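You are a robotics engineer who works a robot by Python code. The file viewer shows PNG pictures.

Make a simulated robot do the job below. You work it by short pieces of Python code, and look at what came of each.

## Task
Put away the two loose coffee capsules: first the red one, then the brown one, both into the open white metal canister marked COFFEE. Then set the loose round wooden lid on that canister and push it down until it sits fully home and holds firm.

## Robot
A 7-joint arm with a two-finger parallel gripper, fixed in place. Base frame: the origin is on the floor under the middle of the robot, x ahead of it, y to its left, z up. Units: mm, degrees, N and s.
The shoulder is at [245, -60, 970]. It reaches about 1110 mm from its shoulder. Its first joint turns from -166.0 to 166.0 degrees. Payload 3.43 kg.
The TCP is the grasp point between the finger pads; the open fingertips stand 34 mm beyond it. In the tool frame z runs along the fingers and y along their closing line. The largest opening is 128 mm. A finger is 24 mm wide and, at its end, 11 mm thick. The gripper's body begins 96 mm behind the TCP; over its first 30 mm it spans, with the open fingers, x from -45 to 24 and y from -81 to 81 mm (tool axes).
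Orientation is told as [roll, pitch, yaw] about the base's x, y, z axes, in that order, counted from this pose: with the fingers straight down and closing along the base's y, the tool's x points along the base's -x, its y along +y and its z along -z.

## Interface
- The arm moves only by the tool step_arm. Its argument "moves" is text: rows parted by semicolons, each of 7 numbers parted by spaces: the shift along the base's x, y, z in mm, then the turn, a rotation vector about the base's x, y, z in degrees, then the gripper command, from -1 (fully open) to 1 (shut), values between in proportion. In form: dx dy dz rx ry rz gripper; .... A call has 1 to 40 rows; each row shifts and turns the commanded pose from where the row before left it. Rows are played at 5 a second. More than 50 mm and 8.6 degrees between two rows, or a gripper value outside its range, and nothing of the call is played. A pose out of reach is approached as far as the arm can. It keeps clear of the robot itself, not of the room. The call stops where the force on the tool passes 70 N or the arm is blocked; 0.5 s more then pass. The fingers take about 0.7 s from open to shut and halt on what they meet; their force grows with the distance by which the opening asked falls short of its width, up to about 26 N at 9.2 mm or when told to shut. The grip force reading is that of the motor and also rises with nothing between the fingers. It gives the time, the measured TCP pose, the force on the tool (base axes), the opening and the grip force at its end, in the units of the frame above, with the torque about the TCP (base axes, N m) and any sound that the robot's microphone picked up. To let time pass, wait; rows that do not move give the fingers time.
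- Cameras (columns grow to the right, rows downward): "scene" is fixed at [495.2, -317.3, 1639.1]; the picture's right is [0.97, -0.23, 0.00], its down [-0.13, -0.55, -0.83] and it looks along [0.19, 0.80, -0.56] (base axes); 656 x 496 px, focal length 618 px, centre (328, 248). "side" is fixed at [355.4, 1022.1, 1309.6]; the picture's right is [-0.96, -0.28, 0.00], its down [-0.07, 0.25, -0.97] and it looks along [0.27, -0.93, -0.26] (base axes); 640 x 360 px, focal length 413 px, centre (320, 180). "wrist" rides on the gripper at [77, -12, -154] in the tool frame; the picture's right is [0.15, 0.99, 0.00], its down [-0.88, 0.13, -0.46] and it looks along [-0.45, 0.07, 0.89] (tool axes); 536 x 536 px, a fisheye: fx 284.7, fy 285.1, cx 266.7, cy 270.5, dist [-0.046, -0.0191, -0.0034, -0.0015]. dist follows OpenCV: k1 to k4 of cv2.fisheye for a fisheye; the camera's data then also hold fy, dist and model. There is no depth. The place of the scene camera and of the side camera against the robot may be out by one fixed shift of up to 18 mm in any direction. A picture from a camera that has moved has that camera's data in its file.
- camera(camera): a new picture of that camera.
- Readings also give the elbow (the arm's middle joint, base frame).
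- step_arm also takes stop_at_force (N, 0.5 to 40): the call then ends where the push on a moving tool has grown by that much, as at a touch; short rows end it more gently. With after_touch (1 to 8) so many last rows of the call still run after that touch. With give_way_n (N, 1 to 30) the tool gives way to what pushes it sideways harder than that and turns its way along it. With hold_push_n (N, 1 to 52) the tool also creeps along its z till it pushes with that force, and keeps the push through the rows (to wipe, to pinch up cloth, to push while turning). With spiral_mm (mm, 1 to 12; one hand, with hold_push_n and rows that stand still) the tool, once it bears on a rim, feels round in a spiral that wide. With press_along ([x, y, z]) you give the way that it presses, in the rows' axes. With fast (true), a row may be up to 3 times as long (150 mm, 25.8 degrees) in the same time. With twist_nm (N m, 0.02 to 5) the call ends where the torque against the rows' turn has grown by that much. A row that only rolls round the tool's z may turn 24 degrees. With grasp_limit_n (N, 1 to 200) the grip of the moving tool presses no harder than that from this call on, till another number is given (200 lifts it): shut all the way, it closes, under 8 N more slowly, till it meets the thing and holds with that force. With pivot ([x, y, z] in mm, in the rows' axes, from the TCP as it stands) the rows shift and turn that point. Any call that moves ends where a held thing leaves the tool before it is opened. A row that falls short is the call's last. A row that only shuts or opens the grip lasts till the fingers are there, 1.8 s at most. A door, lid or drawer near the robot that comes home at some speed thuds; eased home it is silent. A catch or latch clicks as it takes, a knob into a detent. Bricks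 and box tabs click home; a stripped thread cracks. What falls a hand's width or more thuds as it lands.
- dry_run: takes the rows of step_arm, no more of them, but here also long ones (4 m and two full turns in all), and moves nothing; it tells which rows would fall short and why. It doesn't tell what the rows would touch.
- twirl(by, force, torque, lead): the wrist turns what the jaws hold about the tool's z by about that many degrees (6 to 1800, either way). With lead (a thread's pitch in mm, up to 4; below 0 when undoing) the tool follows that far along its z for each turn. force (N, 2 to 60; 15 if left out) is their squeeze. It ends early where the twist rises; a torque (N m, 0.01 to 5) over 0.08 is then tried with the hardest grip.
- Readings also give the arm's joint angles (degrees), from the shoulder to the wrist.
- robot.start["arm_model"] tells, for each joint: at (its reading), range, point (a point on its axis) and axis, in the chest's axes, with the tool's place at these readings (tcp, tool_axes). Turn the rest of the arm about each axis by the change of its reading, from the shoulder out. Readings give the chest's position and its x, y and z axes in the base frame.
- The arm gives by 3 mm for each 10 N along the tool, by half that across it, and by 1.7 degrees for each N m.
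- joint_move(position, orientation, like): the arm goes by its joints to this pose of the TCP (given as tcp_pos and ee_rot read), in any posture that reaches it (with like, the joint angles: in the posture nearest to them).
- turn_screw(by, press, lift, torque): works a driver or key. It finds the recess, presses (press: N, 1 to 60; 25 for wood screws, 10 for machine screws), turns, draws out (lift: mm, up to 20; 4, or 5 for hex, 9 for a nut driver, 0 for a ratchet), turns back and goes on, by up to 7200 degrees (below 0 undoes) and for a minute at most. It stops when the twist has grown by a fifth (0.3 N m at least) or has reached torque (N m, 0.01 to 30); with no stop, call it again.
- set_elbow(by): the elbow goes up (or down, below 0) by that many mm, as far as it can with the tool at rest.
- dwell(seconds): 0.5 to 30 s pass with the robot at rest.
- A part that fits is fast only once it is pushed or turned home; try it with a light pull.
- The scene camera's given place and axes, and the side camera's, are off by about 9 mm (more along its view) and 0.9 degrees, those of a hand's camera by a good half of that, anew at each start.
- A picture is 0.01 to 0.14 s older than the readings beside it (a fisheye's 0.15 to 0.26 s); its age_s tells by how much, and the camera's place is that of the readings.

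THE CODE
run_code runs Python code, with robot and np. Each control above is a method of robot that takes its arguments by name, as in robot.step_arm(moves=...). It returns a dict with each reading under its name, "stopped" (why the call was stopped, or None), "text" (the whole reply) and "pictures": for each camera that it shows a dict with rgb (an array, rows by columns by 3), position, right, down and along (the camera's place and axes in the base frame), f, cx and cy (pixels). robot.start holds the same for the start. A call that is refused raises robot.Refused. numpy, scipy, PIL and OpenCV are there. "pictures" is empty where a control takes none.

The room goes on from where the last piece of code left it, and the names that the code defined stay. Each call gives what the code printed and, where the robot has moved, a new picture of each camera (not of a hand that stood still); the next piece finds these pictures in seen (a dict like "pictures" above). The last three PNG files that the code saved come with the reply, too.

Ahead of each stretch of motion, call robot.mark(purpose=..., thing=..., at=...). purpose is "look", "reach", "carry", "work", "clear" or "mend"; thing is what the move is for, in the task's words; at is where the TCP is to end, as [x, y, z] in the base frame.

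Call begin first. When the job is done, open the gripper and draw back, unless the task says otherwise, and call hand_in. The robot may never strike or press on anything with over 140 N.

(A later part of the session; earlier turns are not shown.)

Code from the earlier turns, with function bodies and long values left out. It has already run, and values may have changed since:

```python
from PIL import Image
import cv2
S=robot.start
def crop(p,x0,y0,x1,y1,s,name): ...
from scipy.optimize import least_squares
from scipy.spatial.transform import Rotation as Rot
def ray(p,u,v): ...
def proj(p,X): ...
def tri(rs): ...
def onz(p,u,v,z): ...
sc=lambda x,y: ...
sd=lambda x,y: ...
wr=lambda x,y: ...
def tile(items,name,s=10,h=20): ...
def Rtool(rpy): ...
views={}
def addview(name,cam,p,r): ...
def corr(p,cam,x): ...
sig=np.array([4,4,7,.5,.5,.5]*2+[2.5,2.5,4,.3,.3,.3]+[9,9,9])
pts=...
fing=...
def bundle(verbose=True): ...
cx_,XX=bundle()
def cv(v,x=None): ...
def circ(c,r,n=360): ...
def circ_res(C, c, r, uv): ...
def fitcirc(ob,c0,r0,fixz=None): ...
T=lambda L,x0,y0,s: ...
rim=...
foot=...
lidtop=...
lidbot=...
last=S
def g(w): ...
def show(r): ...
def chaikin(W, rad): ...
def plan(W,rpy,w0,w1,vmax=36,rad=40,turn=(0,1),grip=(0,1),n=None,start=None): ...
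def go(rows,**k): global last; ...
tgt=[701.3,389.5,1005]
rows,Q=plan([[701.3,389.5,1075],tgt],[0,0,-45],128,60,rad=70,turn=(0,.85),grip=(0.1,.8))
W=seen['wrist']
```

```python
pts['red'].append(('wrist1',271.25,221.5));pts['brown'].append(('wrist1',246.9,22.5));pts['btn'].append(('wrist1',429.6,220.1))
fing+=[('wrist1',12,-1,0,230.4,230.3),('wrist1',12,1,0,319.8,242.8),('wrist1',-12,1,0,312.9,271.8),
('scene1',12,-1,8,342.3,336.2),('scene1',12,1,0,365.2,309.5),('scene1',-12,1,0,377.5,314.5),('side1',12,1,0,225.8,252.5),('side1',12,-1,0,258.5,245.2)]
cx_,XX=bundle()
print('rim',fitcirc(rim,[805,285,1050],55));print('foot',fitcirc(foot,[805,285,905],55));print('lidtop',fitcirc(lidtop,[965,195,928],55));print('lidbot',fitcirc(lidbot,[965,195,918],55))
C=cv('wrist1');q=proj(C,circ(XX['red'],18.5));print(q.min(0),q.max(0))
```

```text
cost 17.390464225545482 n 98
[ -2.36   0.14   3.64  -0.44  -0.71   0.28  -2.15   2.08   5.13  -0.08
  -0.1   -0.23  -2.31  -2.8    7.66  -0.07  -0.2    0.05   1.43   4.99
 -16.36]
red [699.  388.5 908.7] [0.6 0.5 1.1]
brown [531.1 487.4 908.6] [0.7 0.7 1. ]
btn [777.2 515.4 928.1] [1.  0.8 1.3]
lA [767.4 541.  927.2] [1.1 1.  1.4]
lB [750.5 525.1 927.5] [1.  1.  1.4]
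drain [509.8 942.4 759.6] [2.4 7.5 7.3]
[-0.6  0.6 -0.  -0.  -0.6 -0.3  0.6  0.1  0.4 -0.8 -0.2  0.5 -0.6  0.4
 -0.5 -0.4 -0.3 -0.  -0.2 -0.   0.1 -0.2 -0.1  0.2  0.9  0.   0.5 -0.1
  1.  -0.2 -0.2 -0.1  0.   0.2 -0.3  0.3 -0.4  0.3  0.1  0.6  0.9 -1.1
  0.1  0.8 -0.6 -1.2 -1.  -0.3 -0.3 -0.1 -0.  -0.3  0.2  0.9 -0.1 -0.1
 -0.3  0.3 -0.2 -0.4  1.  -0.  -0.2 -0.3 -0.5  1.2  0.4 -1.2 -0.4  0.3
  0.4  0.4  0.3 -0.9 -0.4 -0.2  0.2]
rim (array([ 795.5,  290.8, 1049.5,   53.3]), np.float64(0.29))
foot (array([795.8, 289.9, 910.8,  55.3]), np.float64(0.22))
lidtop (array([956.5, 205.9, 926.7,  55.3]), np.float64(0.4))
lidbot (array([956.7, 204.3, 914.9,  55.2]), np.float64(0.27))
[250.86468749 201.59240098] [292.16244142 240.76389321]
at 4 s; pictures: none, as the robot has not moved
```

```python
robot.mark(purpose='reach',thing='red coffee capsule',at=[699,388.5,947])
rows,Q=plan([[699,388.5,947]],[0,0,-45],60,48,n=5)
r=go(rows)
```

```text
{'t': 5.8, 'tcp_pos': [700.0, 388.7, 945.7], 'ee_rot': [-0.1, 0.0, -44.9], 'force': [0.0, -0.9, -0.1], 'ft_torque': [-0.04, -0.03, 0.01], 'width': 47.9, 'grip_force': 0.0, 'joint angles': [-34.5, 29.3, 20.3, 88.6, 22.2, 61.5, 77.6], 'stopped': None}
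["joints allow a turn about the tool's z of: [120.0, -300.0]"]
at 6 s; pictures: scene, wrist, side
```

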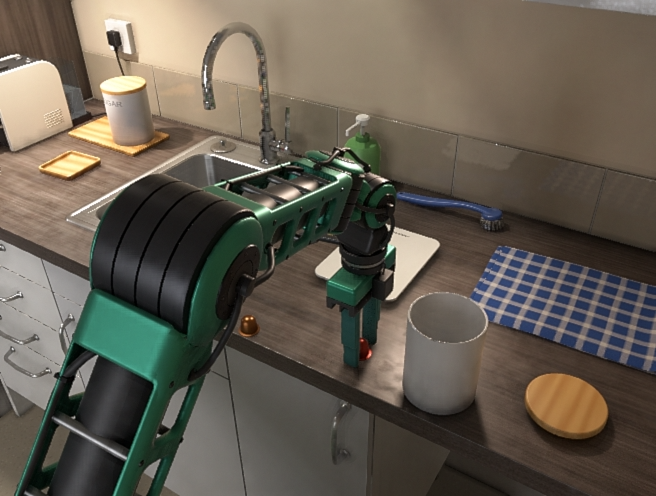

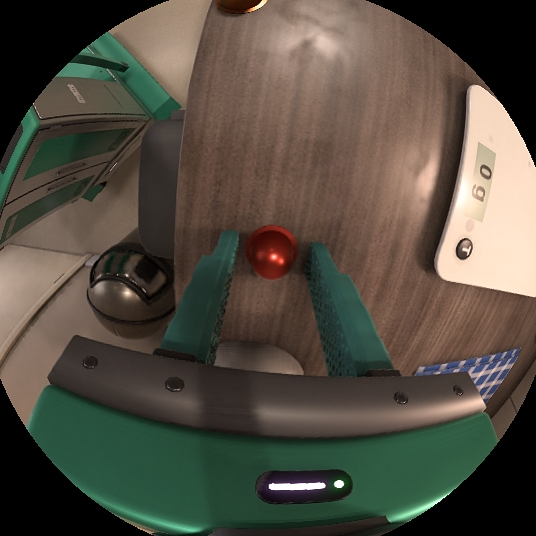

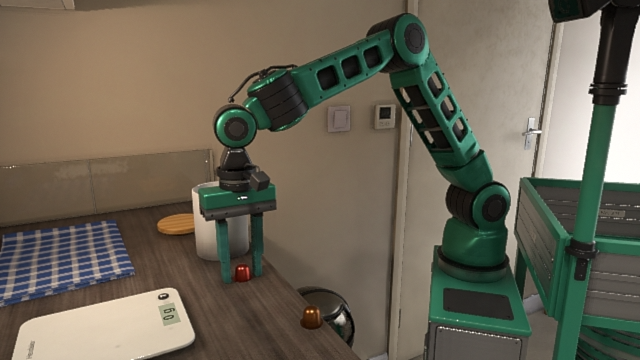

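```python
for c in seen: addview(c+'2',c,seen[c],last)
tile([(seen['wrist'],272,255),(seen['side'],242,268)],'b.png',s=6,h=50)
r=go(['0 0 0 0 0 0 1'],grasp_limit_n=10)
tile([(r['pictures']['wrist'],272,255),(r['pictures']['side'],242,268)],'c.png',s=6,h=50) if r['pictures'] else None
```

```text
tile origin 222 205
tile origin 192 218
{'t': 7.3, 'tcp_pos': [699.7, 389.1, 945.9], 'ee_rot': [0.0, -0.1, -44.9], 'force': [-0.4, 0.8, 1.9], 'ft_torque': [0.02, -0.05, -0.02], 'width': 29.1, 'grip_force': 9.1, 'joint angles': [-34.7, 29.2, 20.2, 88.6, 22.3, 61.4, 77.6], 'stopped': None}
['mean force: [0.1, -0.16, 0.63]', "joints allow a turn about the tool's z of: [120.0, -300.0]"]
at 7 s; pictures: scene, wrist, side, b.png
```

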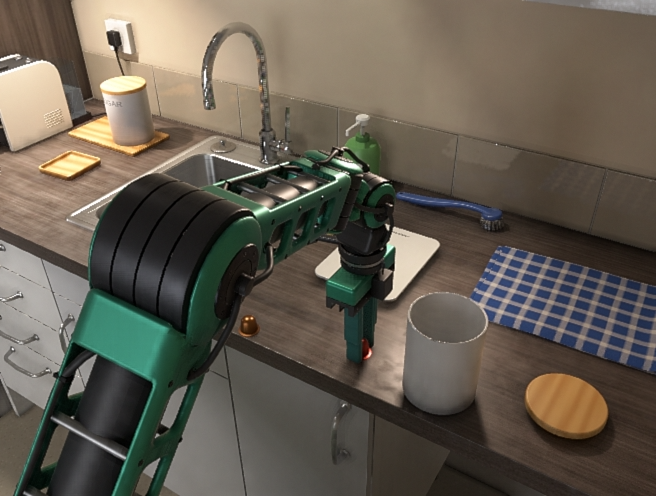

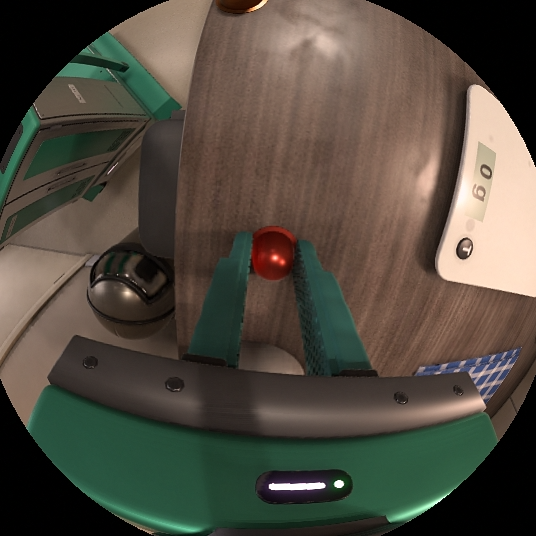

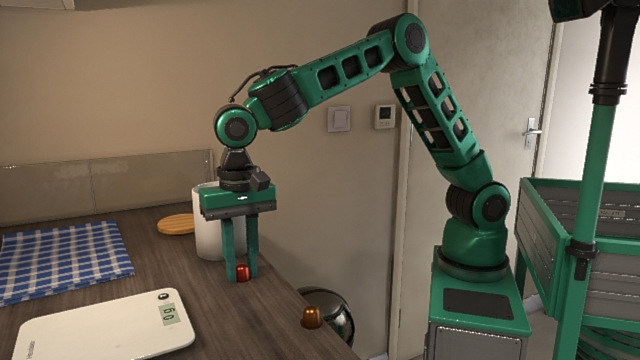

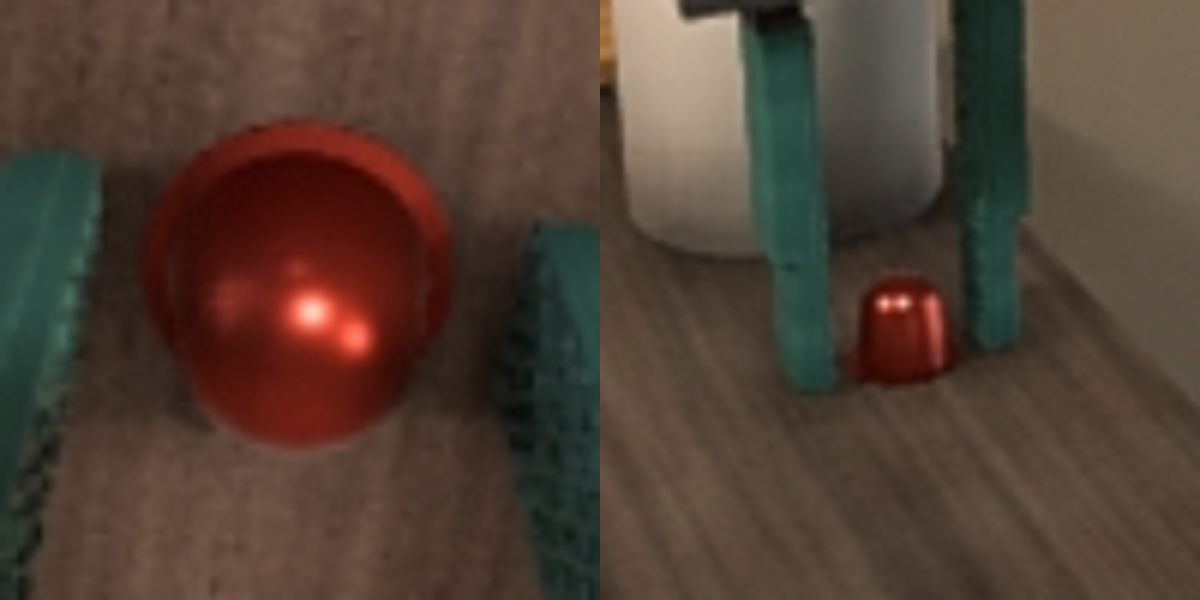

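```python
robot.mark(purpose='carry',thing='red coffee capsule into the canister',at=[795.5,290.8,962])
rows,Q=plan([[700,389,1122],[795.5,290.8,1122],[795.5,290.8,1100]],[0,0,-45],0,0,rad=[55,22],vmax=32)
print(np.round(Q).tolist())
r=go(rows)
```

```text
[[700.0, 389.0, 946.0], [700.0, 389.0, 951.0], [700.0, 389.0, 965.0], [700.0, 389.0, 989.0], [700.0, 389.0, 1021.0], [700.0, 389.0, 1052.0], [701.0, 388.0, 1083.0], [711.0, 378.0, 1110.0], [731.0, 357.0, 1121.0], [753.0, 335.0, 1122.0], [775.0, 312.0, 1122.0], [791.0, 296.0, 1117.0], [795.0, 291.0, 1105.0], [796.0, 291.0, 1100.0]]
{'t': 10.3, 'tcp_pos': [794.3, 290.5, 1100.5], 'ee_rot': [-0.2, 0.0, -44.9], 'force': [-0.2, -0.8, -0.3], 'ft_torque': [-0.02, -0.01, 0.03], 'width': 29.0, 'grip_force': 8.5, 'joint angles': [-33.4, 25.8, 4.7, 70.2, 21.9, 83.2, 60.8], 'stopped': None}
["joints allow a turn about the tool's z of: [180.0, -340.0]"]
at 10 s; pictures: scene, wrist, side
```

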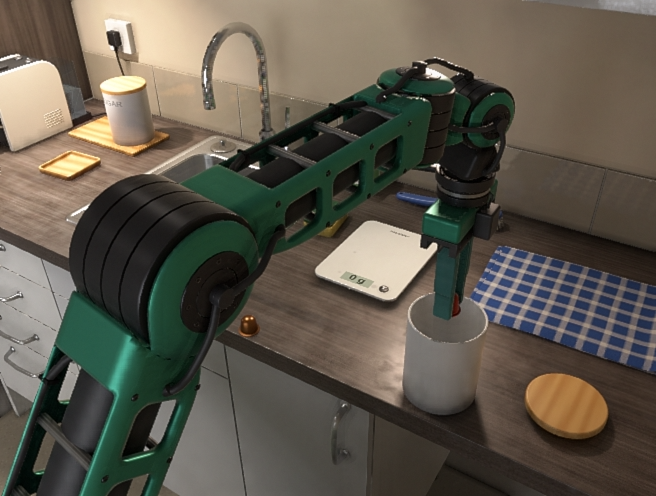

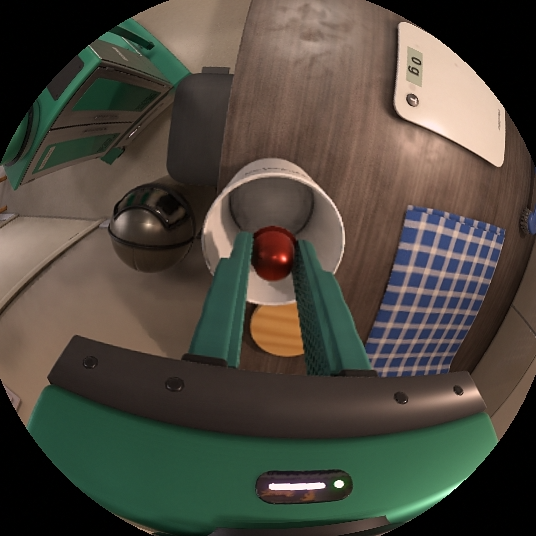

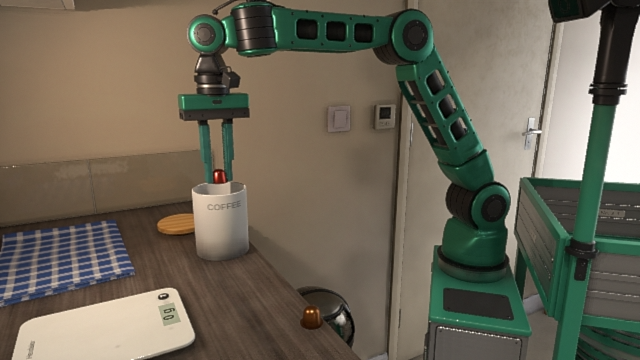

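```python
for c in seen: addview(c+'3',c,seen[c],last)
crop(seen['wrist'],190,150,360,370,6,'a.png')
tile([(seen['wrist'],413,100),(views['wrist2']['p'],464,249),(seen['scene'],448,300),(seen['side'],218,170)],'b.png',s=8,h=25)
```

```text
tile origin 388 75
tile origin 439 224
tile origin 423 275
tile origin 193 145
at 10 s; pictures: a.png, b.png
```

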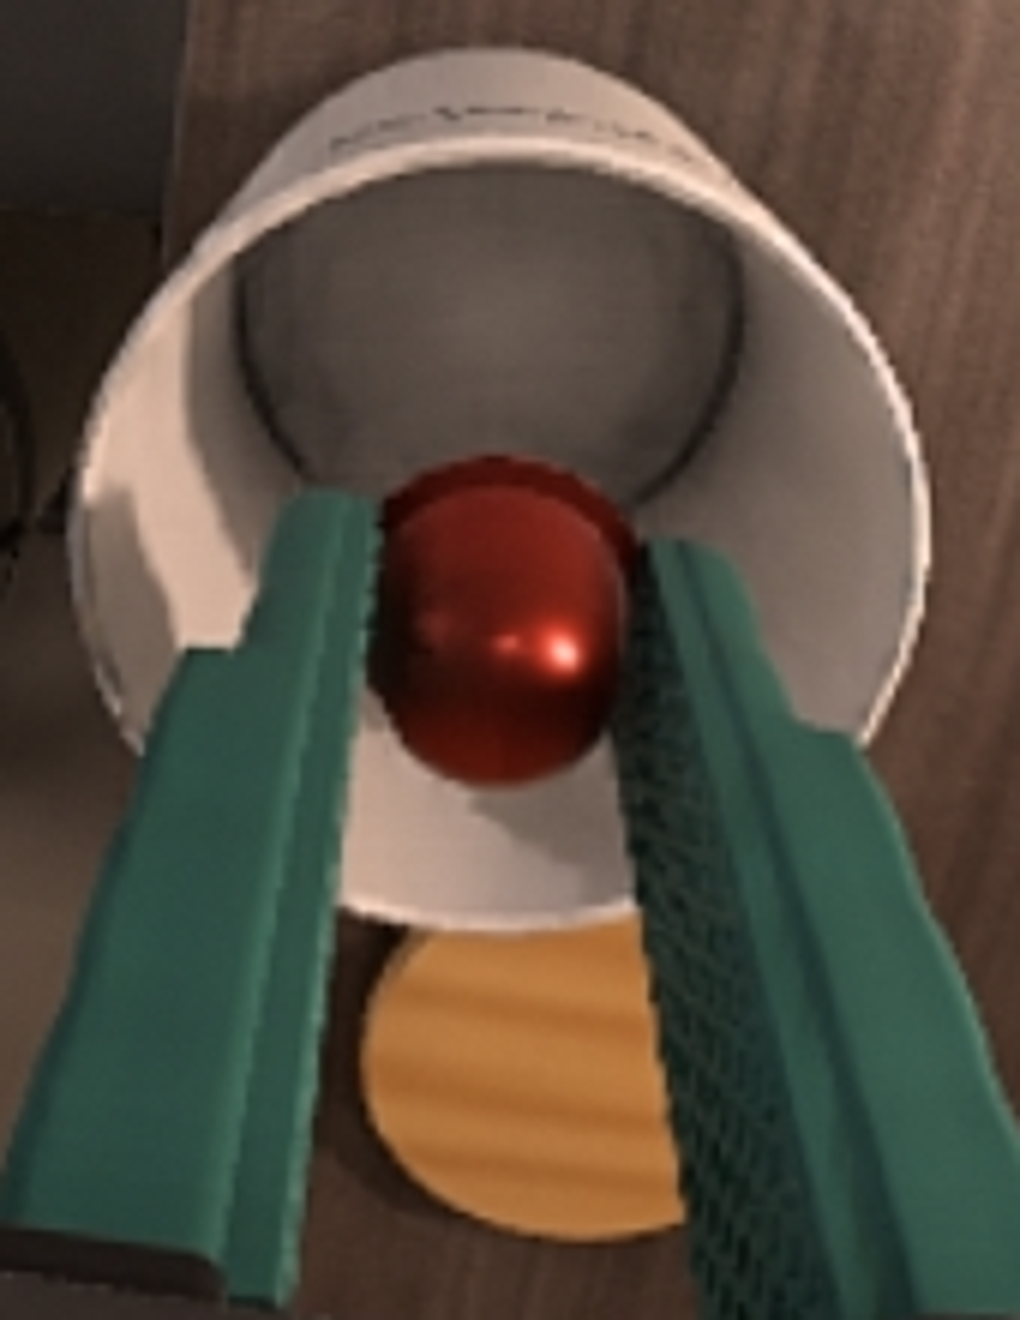

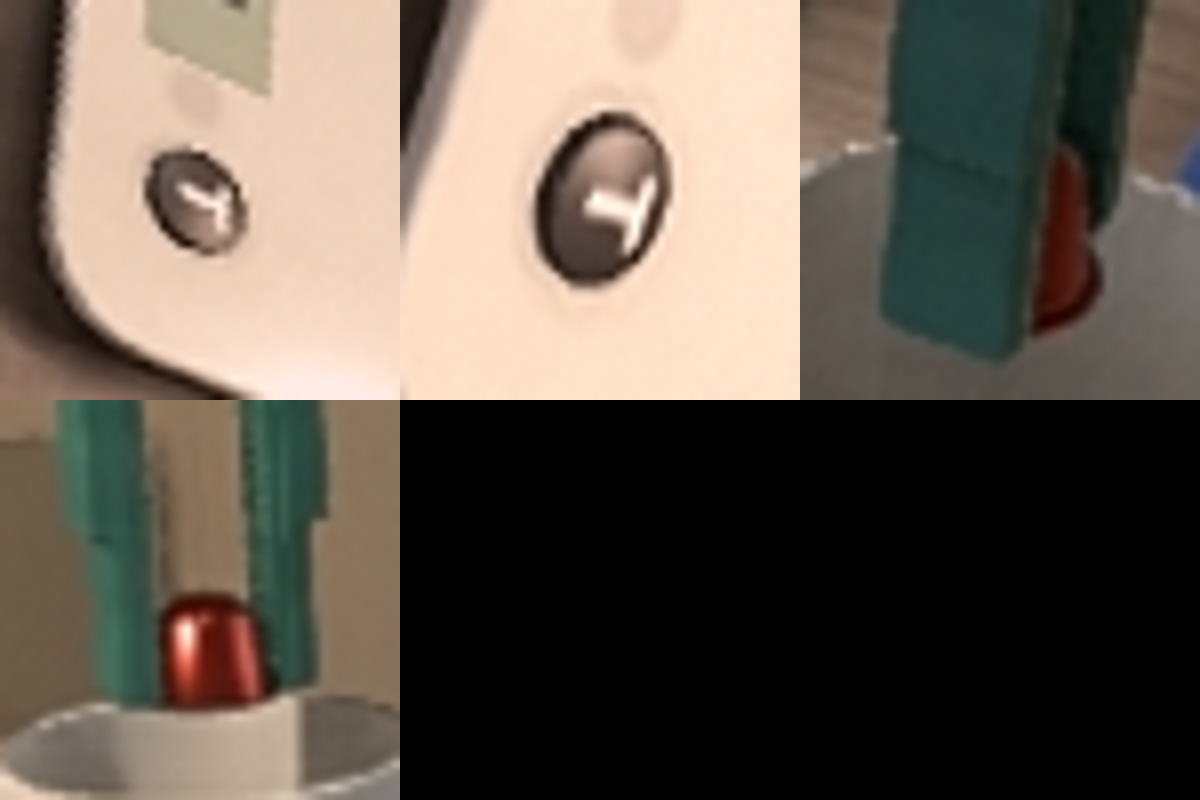

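```python
pts['btn']+=[('wrist3',388+196/8,75+201/8),('wrist2',439+203/8,224+200/8)]
pts['red'].append(('wrist2',222+298/6,205+268/6))
pts['lA'].append(('wrist3',388+271/8,75+99/8));pts['lB'].append(('wrist3',388+143/8,75+38/8))
fing+=[('scene3',12,-1,8,423+82/8,275+322/8),('scene3',-12,-1,8,423+200/8,275+365/8),('wrist3',12,-1,0,190+380/6,150+497/6),('wrist3',12,1,0,190+648/6,150+537/6),('side2',12,1,0,192+238/6,218+391/6)]
rim['wrist3']=T([(75,540),(92,440),(140,335),(215,250),(320,183),(480,148),(620,168),(750,222),(850,320),(905,430),(922,540),(905,660),(870,735),(620,915),(500,925),(370,912),(125,735),(90,650)],190,150,6)
lidtop['wrist3']=T([(362,1060),(378,1120),(430,1185),(500,1225),(580,1242),(670,1230)],190,150,6)
circles={'rim':(rim,[795.5,290.8,1049.5,53.3]),'lidtop':(lidtop,[956.5,205.9,926.7,55.3])}
def circ_res(C,c,r,uv):
    uv=np.array(uv,float)
    if C.get('model')=='fisheye':
        K=np.array([[C['f'],0,C['cx']],[0,C['fy'],C['cy']],[0,0,1.]])
        xy=cv2.fisheye.undistortPoints(uv[None],K,np.array(C['dist'],float))[0]
    else: xy=(uv-[C['cx'],C['cy']])/C['f']
    D=xy[:,:1]*C['right']+xy[:,1:]*C['down']+C['along'];o=C['position']
    X=o+D*((c[2]-o[2])/D[:,2:]);d=X[:,:2]-c[:2];n=d/np.linalg.norm(d,axis=1,keepdims=True)
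    Y=np.c_[c[:2]+r*n,np.full(len(n),c[2])];Tn=np.c_[-n[:,1],n[:,0],0*n[:,0]]
    a=proj(C,Y);t=proj(C,Y+.1*Tn)-a;t/=np.linalg.norm(t,axis=1,keepdims=True);e=uv-a
    return e[:,0]*t[:,1]-e[:,1]*t[:,0]
def bundle2():
    names=list(pts);cn=list(circles)
    X0=[XX[n] if n in XX else tri([ray(views[v]['p'],a,b) for v,a,b in pts[n]])[0] for n in names];k=21+3*len(names)
    def res(z):
        x=z[:21];X=z[21:k].reshape(-1,3);Cc=z[k:].reshape(-1,4);C={kk:corr(v['p'],v['cam'],x) for kk,v in views.items()}
        r=[x/sig]
        for n,Xi in zip(names,X):
            for v,a,b in pts[n]: r.append((proj(C[v],Xi)[0]-[a,b])/0.5)
        for v,tx,s,o,a,b in fing:
            V=views[v];Xi=V['tcp']+V['R']@[tx,s*(V['w']/2+o),34]
            r.append((proj(C[v],Xi)[0]-[a,b])/1.2)
        r.append([(X[0,2]-X[1,2])/0.3])
        for n,c in zip(cn,Cc):
            for v,uv in circles[n][0].items(): r.append(circ_res(C[v],c[:3],c[3],uv)/0.8)
        return np.concatenate(r)
    o=least_squares(res,np.r_[cx_,np.ravel(X0),np.ravel([circles[n][1] for n in cn])])
    sd_=np.sqrt(np.diag(np.linalg.inv(o.jac.T@o.jac)))
    print('cost',round(o.cost,1),'n',len(o.fun),'max',np.abs(o.fun).max().round(1));print(np.round(o.x[:21],2).tolist())
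    out={}
    for i,n in enumerate(names): out[n]=o.x[21+3*i:24+3*i];print(n,np.round(out[n],1),np.round(sd_[21+3*i:24+3*i],1))
    for i,n in enumerate(cn): out[n]=o.x[k+4*i:k+4*i+4];print(n,np.round(out[n],1),np.round(sd_[k+4*i:k+4*i+4],1))
    return o.x[:21],out
cx_,XX=bundle2()
print('rim wrist only',fitcirc({'wrist3':rim['wrist3']},XX['rim'][:3],54,fixz=XX['rim'][2]))
print('lidbot',fitcirc(lidbot,[965,195,918],55))
flo={'wrist3':T([(238,290),(255,390),(300,470),(650,495),(715,415),(742,310)],190,150,6)}
print('floor',fitcirc(flo,[795,290,912],52,fixz=911))
```

```text
cost 43.8 n 196 max 2.2
[-1.07, -0.43, 1.99, -0.52, -0.7, 0.31, -0.89, 2.86, 3.22, -0.06, -0.33, -0.36, -2.77, -2.69, 6.85, -0.05, -0.18, -0.11, 0.35, 5.0, -15.41]
red [699.  388.3 908.1] [0.5 0.4 0.9]
brown [530.5 487.  908.1] [0.6 0.6 0.8]
btn [778.4 516.1 926.5] [0.7 0.5 0.9]
lA [769.2 541.7 925.7] [0.8 0.8 1.1]
lB [752.  525.3 925.9] [0.8 0.8 1. ]
drain [509.6 945.4 756.1] [2.  6.5 6. ]
rim [ 796.8  290.5 1049.1   53.4] [0.4 0.4 0.7 0.2]
lidtop [958.2 205.5 925.3  55.6] [0.9 0.7 1.2 0.3]
rim wrist only (array([ 796.9,  290.5, 1049.1,   53.4]), np.float64(0.51))
lidbot (array([958.6, 204.2, 913.7,  55.9]), np.float64(0.16))
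floor (array([797. , 290.4, 912. ,  50.7]), np.float64(0.19))
at 10 s; pictures: none, as the robot has not moved
```

```python
cc=XX['rim'][:2].copy();ex=np.array([1,-1])/2**.5
t=cc-15.5*ex
robot.mark(purpose='carry',thing='red coffee capsule into the canister',at=[t[0],t[1],960])
rows,Q=plan([[t[0],t[1],1040],[t[0],t[1],960]],[0,0,-45],0,0,rad=30,vmax=24)
print(np.round(Q).tolist())
r=go(rows)
```

```text
[[794.0, 290.0, 1100.0], [793.0, 292.0, 1095.0], [791.0, 295.0, 1077.0], [788.0, 299.0, 1054.0], [786.0, 301.0, 1031.0], [786.0, 301.0, 1007.0], [786.0, 301.0, 984.0], [786.0, 301.0, 966.0], [786.0, 301.0, 960.0]]
{'t': 12.3, 'tcp_pos': [785.3, 302.4, 958.2], 'ee_rot': [-0.2, -0.1, -45.0], 'force': [0.0, -1.1, -0.5], 'ft_torque': [0.03, -0.02, 0.01], 'width': 29.0, 'grip_force': 8.7, 'joint angles': [-25.8, 29.3, 17.1, 85.8, 20.6, 64.1, 67.0], 'stopped': None}
["joints allow a turn about the tool's z of: [140.0, -300.0]"]
at 12 s; pictures: scene, wrist, side
```

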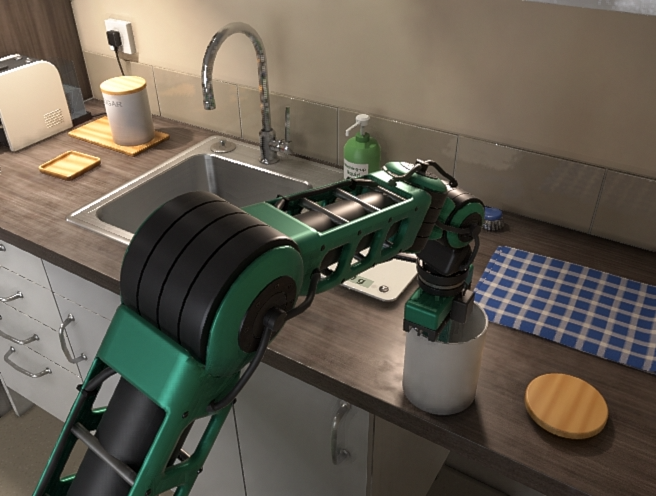

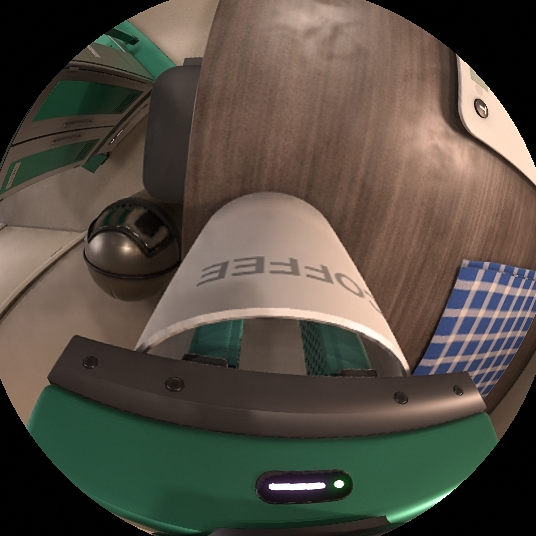

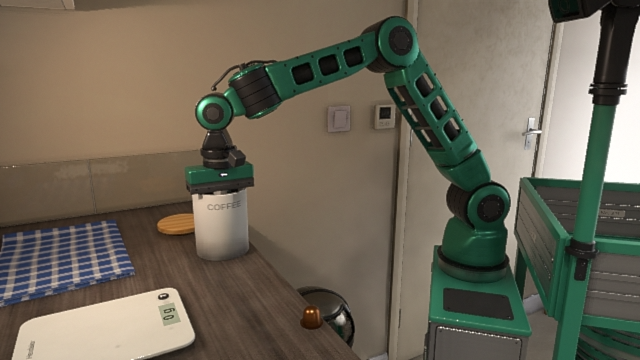

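```python
for c in seen: addview(c+'4',c,seen[c],last)
p=np.array(last['tcp_pos']);b=XX['brown']
robot.mark(purpose='clear',thing='red coffee capsule',at=[p[0],p[1],1110])
r=go(['0 0 0 0 0 0 %.3f'%g(36)])
rows,Q=plan([[p[0],p[1],1135],[b[0],b[1],1085],[b[0],b[1],1000]],[0,0,-45],36,52,rad=[45,70],vmax=36,grip=(.45,.8))
print(np.round(Q).tolist())
d=robot.dry_run(moves='; '.join(rows))['text'];print(d)
if 'every row' in d and abs(last['width']-36)<2 and np.linalg.norm(last['force'])<4:
    robot.mark(purpose='reach',thing='brown coffee capsule',at=[b[0],b[1],946])
    r=go(rows)
```

```text
{'t': 13.0, 'tcp_pos': [786.4, 302.0, 959.2], 'ee_rot': [-0.2, -0.1, -45.0], 'force': [0.3, -0.7, -0.2], 'ft_torque': [0.01, 0.02, 0.0], 'width': 35.7, 'grip_force': 0.1, 'joint angles': [-25.8, 29.4, 17.0, 85.6, 20.6, 64.2, 67.0], 'stopped': None}
['mean force: [-0.18, 0.29, -0.24]', "joints allow a turn about the tool's z of: [140.0, -300.0]"]
[[786.0, 302.0, 959.0], [786.0, 302.0, 962.0], [786.0, 302.0, 972.0], [786.0, 302.0, 988.0], [786.0, 302.0, 1011.0], [786.0, 302.0, 1040.0], [786.0, 302.0, 1075.0], [783.0, 304.0, 1108.0], [763.0, 318.0, 1129.0], [736.0, 338.0, 1125.0], [709.0, 358.0, 1120.0], [681.0, 378.0, 1115.0], [654.0, 398.0, 1109.0], [627.0, 417.0, 1104.0], [599.0, 437.0, 1099.0], [572.0, 457.0, 1092.0], [548.0, 474.0, 1075.0], [535.0, 483.0, 1051.0], [531.0, 487.0, 1029.0], [530.0, 487.0, 1013.0], [530.0, 487.0, 1003.0], [530.0, 487.0, 1000.0]]
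every row is in reach
{'t': 17.5, 'tcp_pos': [530.3, 486.6, 999.5], 'ee_rot': [0.1, 0.0, -45.1], 'force': [0.0, -0.1, 0.0], 'ft_torque': [0.01, 0.01, 0.0], 'width': 51.1, 'grip_force': 0.0, 'joint angles': [-48.7, 25.9, 27.6, 87.2, 31.9, 65.9, 89.4], 'stopped': None}
["joints allow a turn about the tool's z of: [110.0, -320.0]"]
at 18 s; pictures: scene, wrist, side
```

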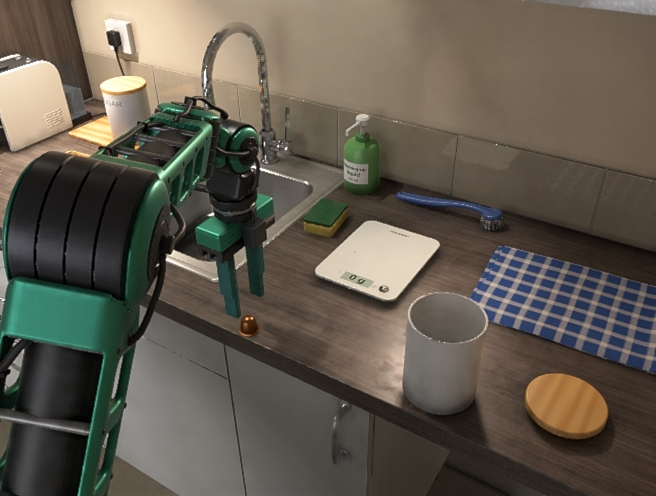

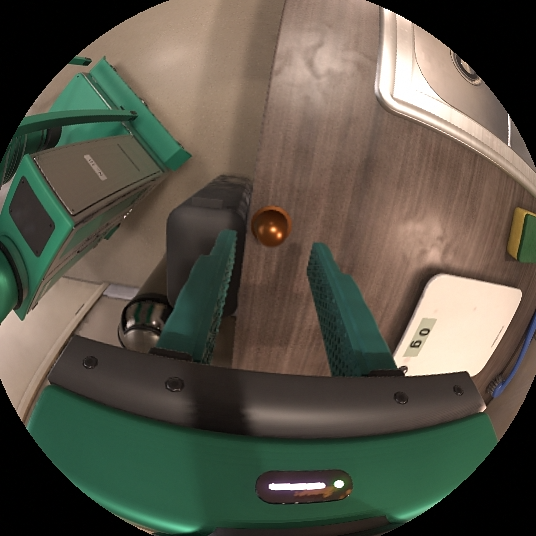

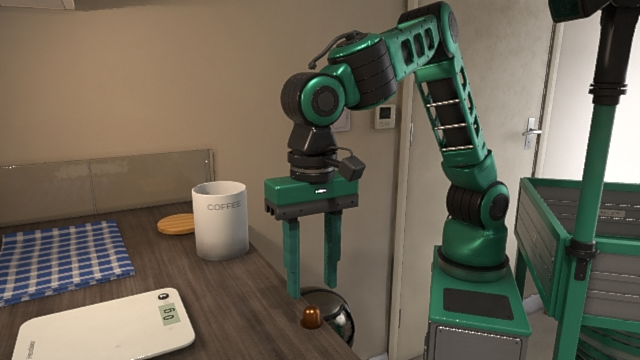

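```python
for c in seen: addview(c+'5',c,seen[c],last)
def overlay(v,curves,box,s,name):
    from PIL import ImageDraw
    C=cv(v);x0,y0,x1,y1=box
    im=Image.fromarray(C['rgb']).crop(box).resize(((x1-x0)*s,(y1-y0)*s),Image.BICUBIC);D=ImageDraw.Draw(im)
    for X in curves:
        for u,w in proj(C,X):
            a,b=(u-x0)*s,(w-y0)*s;D.ellipse((a-1.5,b-1.5,a+1.5,b+1.5),fill=(0,255,255))
    im.save(name)
overlay('wrist5',[circ(XX['brown'],18.5,36)],(235,190,305,260),10,'a.png')
```

```text
at 18 s; pictures: a.png
```

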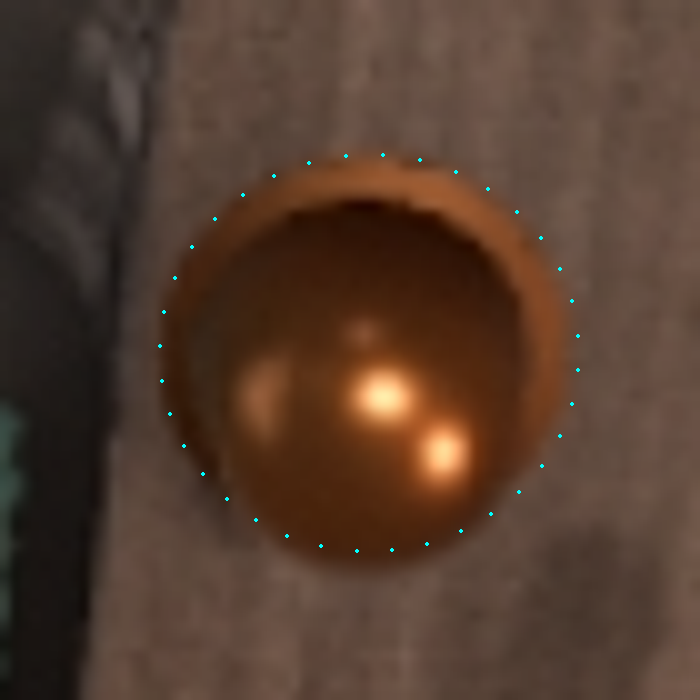

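```python
pts['brown'].append(('wrist5',235+36.5,190+35.5))
robot.mark(purpose='reach',thing='brown coffee capsule',at=[530.3,486.7,946])
rows,Q=plan([[530.3,486.7,946.5]],[0,0,-45],52,48,n=5)
r=go(rows)
if np.linalg.norm(last['force'])<4 and np.linalg.norm(np.array(last['tcp_pos'])-[530.3,486.7,946])<3.5:
    r=go(['0 0 0 0 0 0 1'],grasp_limit_n=10)
```

```text
{'t': 19.1, 'tcp_pos': [529.0, 487.1, 949.1], 'ee_rot': [0.0, 0.1, -45.1], 'force': [-0.1, 0.7, 0.3], 'ft_torque': [-0.01, 0.03, 0.01], 'width': 50.2, 'grip_force': 0.0, 'joint angles': [-46.5, 28.5, 30.4, 91.6, 29.9, 59.6, 92.4], 'stopped': None}
["joints allow a turn about the tool's z of: [100.0, -320.0]"]
{'t': 21.6, 'tcp_pos': [529.2, 486.8, 949.4], 'ee_rot': [0.4, 0.3, -45.1], 'force': [1.0, -0.1, 2.1], 'ft_torque': [-0.03, -0.01, 0.05], 'width': 28.1, 'grip_force': 10.0, 'joint angles': [-45.9, 28.3, 30.8, 92.1, 29.4, 59.1, 92.7], 'stopped': None}
['mean force: [-0.02, -0.07, 0.52]', "joints allow a turn about the tool's z of: [100.0, -320.0]"]
at 22 s; pictures: scene, wrist, side
```

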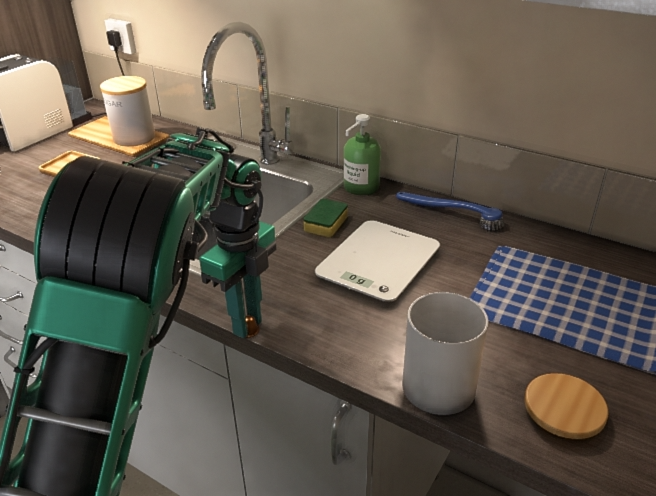

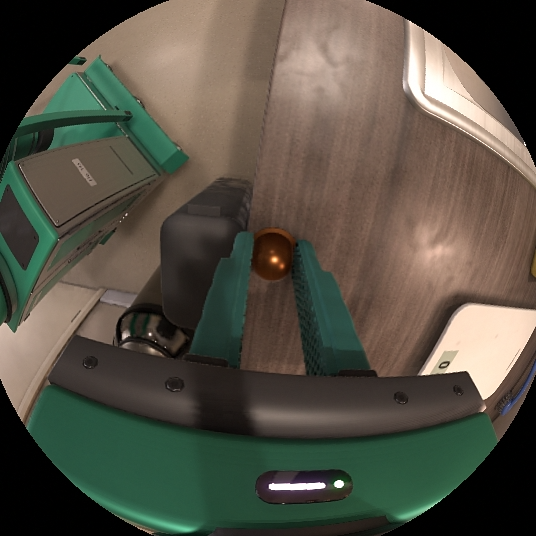

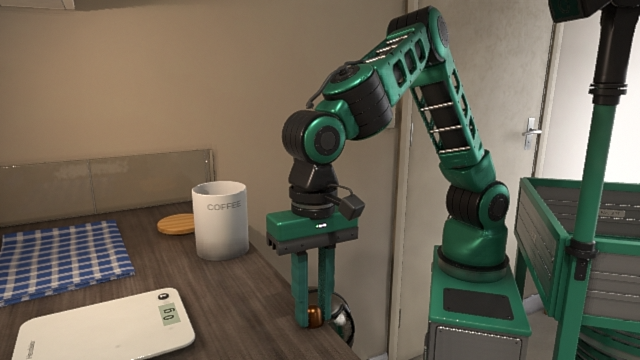

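```python
p=np.array(last['tcp_pos']);t=cc+16*ex
robot.mark(purpose='carry',thing='brown coffee capsule into the canister',at=[t[0],t[1],960])
m=p[:2]+(t-p[:2])*0.42
rows,Q=plan([[p[0],p[1],1040],[m[0],m[1],1128],[t[0],t[1],1128],[t[0],t[1],1104]],[0,0,-45],0,0,rad=[60,60,24],vmax=34)
print(np.round(Q).tolist())
r=go(rows)
```

```text
[[529.0, 487.0, 949.0], [529.0, 487.0, 953.0], [529.0, 487.0, 963.0], [529.0, 487.0, 980.0], [531.0, 485.0, 1004.0], [540.0, 479.0, 1033.0], [556.0, 467.0, 1058.0], [578.0, 451.0, 1076.0], [600.0, 434.0, 1093.0], [623.0, 417.0, 1109.0], [647.0, 399.0, 1120.0], [673.0, 380.0, 1126.0], [699.0, 360.0, 1128.0], [725.0, 341.0, 1128.0], [751.0, 321.0, 1128.0], [776.0, 303.0, 1128.0], [795.0, 289.0, 1127.0], [806.0, 281.0, 1117.0], [808.0, 279.0, 1107.0], [808.0, 279.0, 1104.0]]
{'t': 24.2, 'tcp_pos': [638.1, 407.4, 1111.9], 'ee_rot': [-0.3, 0.3, -45.1], 'force': [0.5, 0.2, -0.2], 'ft_torque': [0.01, 0.06, -0.02], 'width': 5.1, 'grip_force': 0.1, 'joint angles': [-47.9, 21.2, 11.2, 76.0, 31.6, 81.6, 72.1], 'stopped': 'stopped in row 11: the held thing left the tool; the commanded pose is now the measured one'}
["joints allow a turn about the tool's z of: [140.0, -330.0]", 'stopped in row 11: the held thing left the tool; the commanded pose is now the measured one']
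at 24 s; pictures: scene, wrist, side
```

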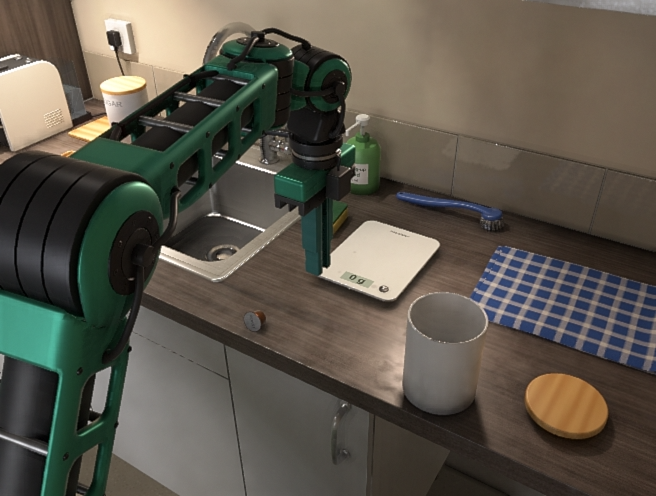

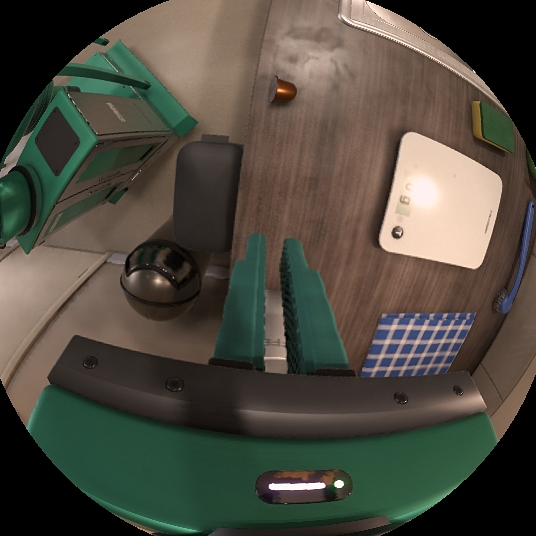

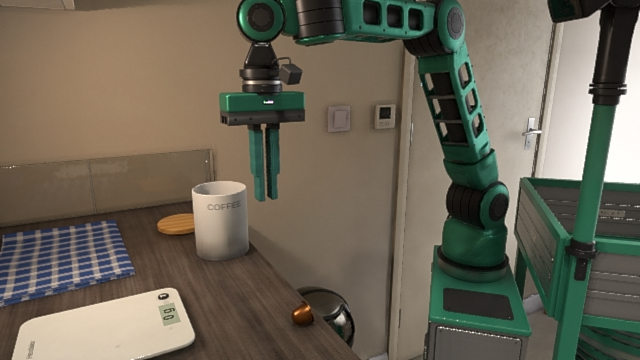

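```python
old={c:seen[c] for c in seen}
new={}
for c in ['scene','side','wrist']:
    rr=robot.camera(camera=c);new[c]=rr['pictures'][c]
print(rr['text'])
tile([(old['scene'],256,320),(old['side'],302,314),(old['wrist'],283,91),(new['scene'],256,320),(new['side'],302,314),(new['wrist'],283,91)],'a.png',s=8,h=25)
```

```text
taken
tile origin 231 295
tile origin 277 289
tile origin 258 66
tile origin 231 295
tile origin 277 289
tile origin 258 66
at 24 s; pictures: a.png
```

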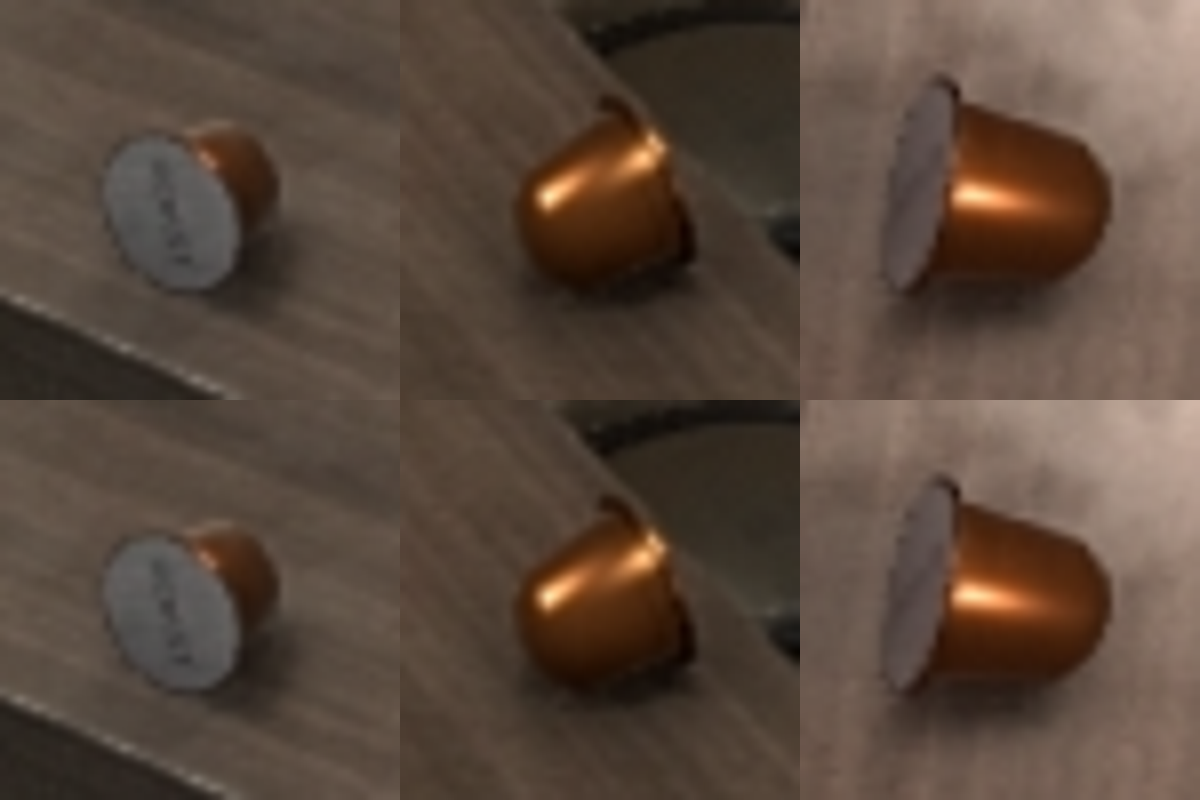

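```python
for c in new: addview(c+'6',c,new[c],last)
fl={'scene6':T([(102,190),(115,150),(150,133),(195,150),(228,190),(243,240),(228,280),(185,293),(140,270),(112,230)],231,295,8),
'wrist6':T([(140,74),(115,105),(92,170),(84,235),(92,285),(108,295),(130,255),(150,170),(160,100)],258,66,8),
'side6':T([(205,97),(235,115),(280,185),(296,235),(285,265)],277,289,8)}
def axes(az,el):
    az,el=np.radians([az,el]);a=np.array([np.cos(az)*np.cos(el),np.sin(az)*np.cos(el),np.sin(el)]);u=np.array([-np.sin(az),np.cos(az),0]);return a,u,np.cross(a,u)
def ring(z,h=0,r=18.5,n=720):
    a,u,v=axes(z[3],z[4]);t=np.linspace(0,2*np.pi,n,endpoint=False)[:,None]
    return z[:3]+a*h+r*(np.cos(t)*u+np.sin(t)*v)
def fitfl(fl,z0):
    Cs={v:cv(v) for v in fl}
    def f(z):
        out=[]
        for v,uv in fl.items():
            q=proj(Cs[v],ring(z));tn=np.roll(q,-1,0)-np.roll(q,1,0);tn/=np.linalg.norm(tn,axis=1,keepdims=True)
            for p_ in uv:
                i=np.argmin(((q-p_)**2).sum(1));e=p_-q[i];out.append(e[0]*tn[i,1]-e[1]*tn[i,0])
        return np.array(out)
    o=least_squares(f,z0);return o.x,np.std(o.fun)
F0=tri([ray(cv('scene6'),231+172/8,295+213/8),ray(cv('wrist6'),258+122/8,66+185/8)])[0]
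zb,e=fitfl(fl,np.r_[F0,45,-17]);print(np.round(zb,1),e)
prof=[(0,18.5),(1,15),(10,13.7),(20,12),(25,8),(28,1)]
overlay('wrist6',[ring(zb,h,r,24) for h,r in prof],(258,66,308,116),12,'a.png')
overlay('side6',[ring(zb,h,r,24) for h,r in prof],(277,289,327,339),12,'b.png')
overlay('scene6',[ring(zb,h,r,24) for h,r in prof],(231,295,281,345),12,'c.png')
```

```text
[534.  489.7 925.3  52.6 -12.8] 2.141004781524255
at 24 s; pictures: a.png, b.png, c.png
```

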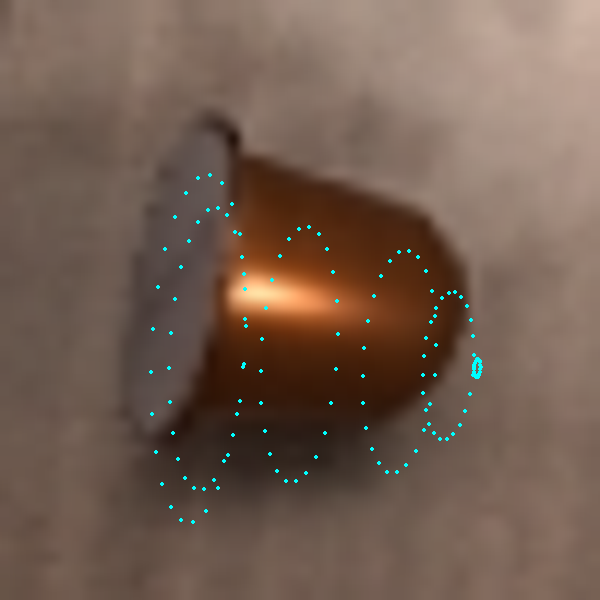

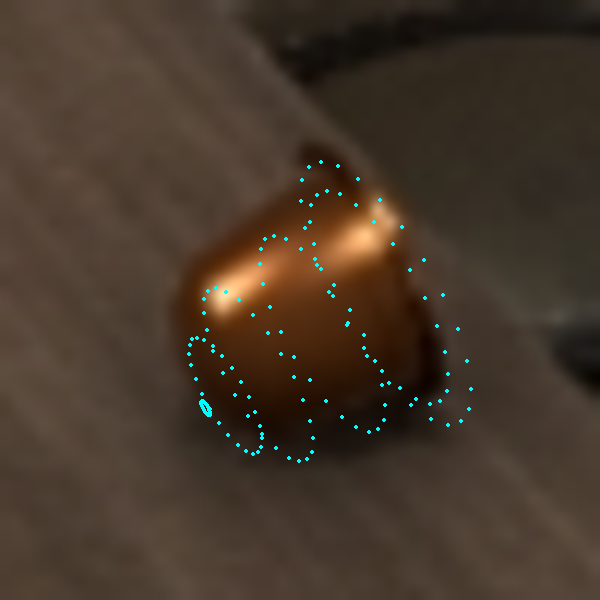

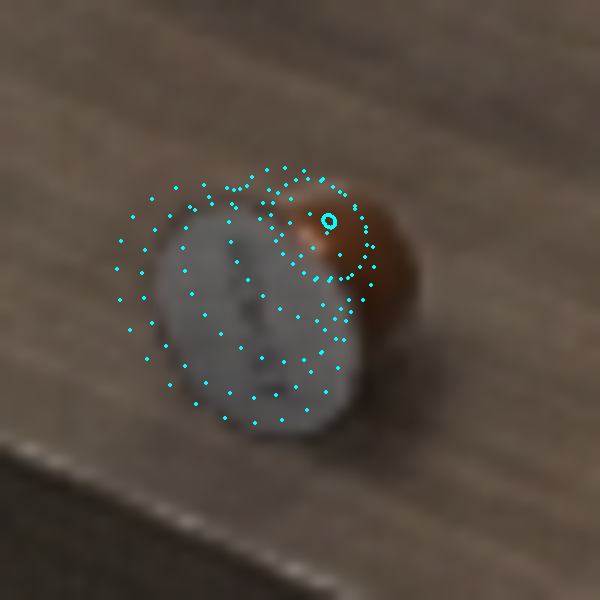

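```python
print('btn pred',proj(cv('wrist6'),XX['btn']),new['wrist']['position'],new['wrist']['age_s'])
last=robot.dwell(seconds=0.5);show(last)
new2={c:robot.camera(camera=c)['pictures'][c] for c in ['scene','side','wrist']}
for c in new2: addview(c+'7',c,new2[c],last)
print('btn pred',proj(cv('wrist7'),XX['btn']),new2['wrist']['position'])
tile([(new2['scene'],256,320),(new2['side'],302,314),(new2['wrist'],283,91),(new['wrist'],398,232),(new2['wrist'],398,232)],'a.png',s=8,h=25)
```

```text
btn pred [[396.84814646 243.37694011]] [ 575.   454.8 1265.4] 0.226
{'t': 24.8, 'tcp_pos': [635.3, 409.1, 1111.6], 'ee_rot': [-0.2, 0.3, -45.1], 'force': [-0.3, -0.2, -0.5], 'ft_torque': [-0.01, -0.01, 0.0], 'width': 0.0, 'grip_force': 8.7, 'joint angles': [-48.1, 21.2, 11.3, 76.1, 31.7, 81.6, 72.3], 'stopped': None}
['mean force: [0.5, -0.19, 0.14]']
btn pred [[396.46795041 244.19445017]] [ 572.1  455.6 1266.5]
tile origin 231 295
tile origin 277 289
tile origin 258 66
tile origin 373 207
tile origin 373 207
at 25 s; pictures: scene, wrist, side, a.png
```

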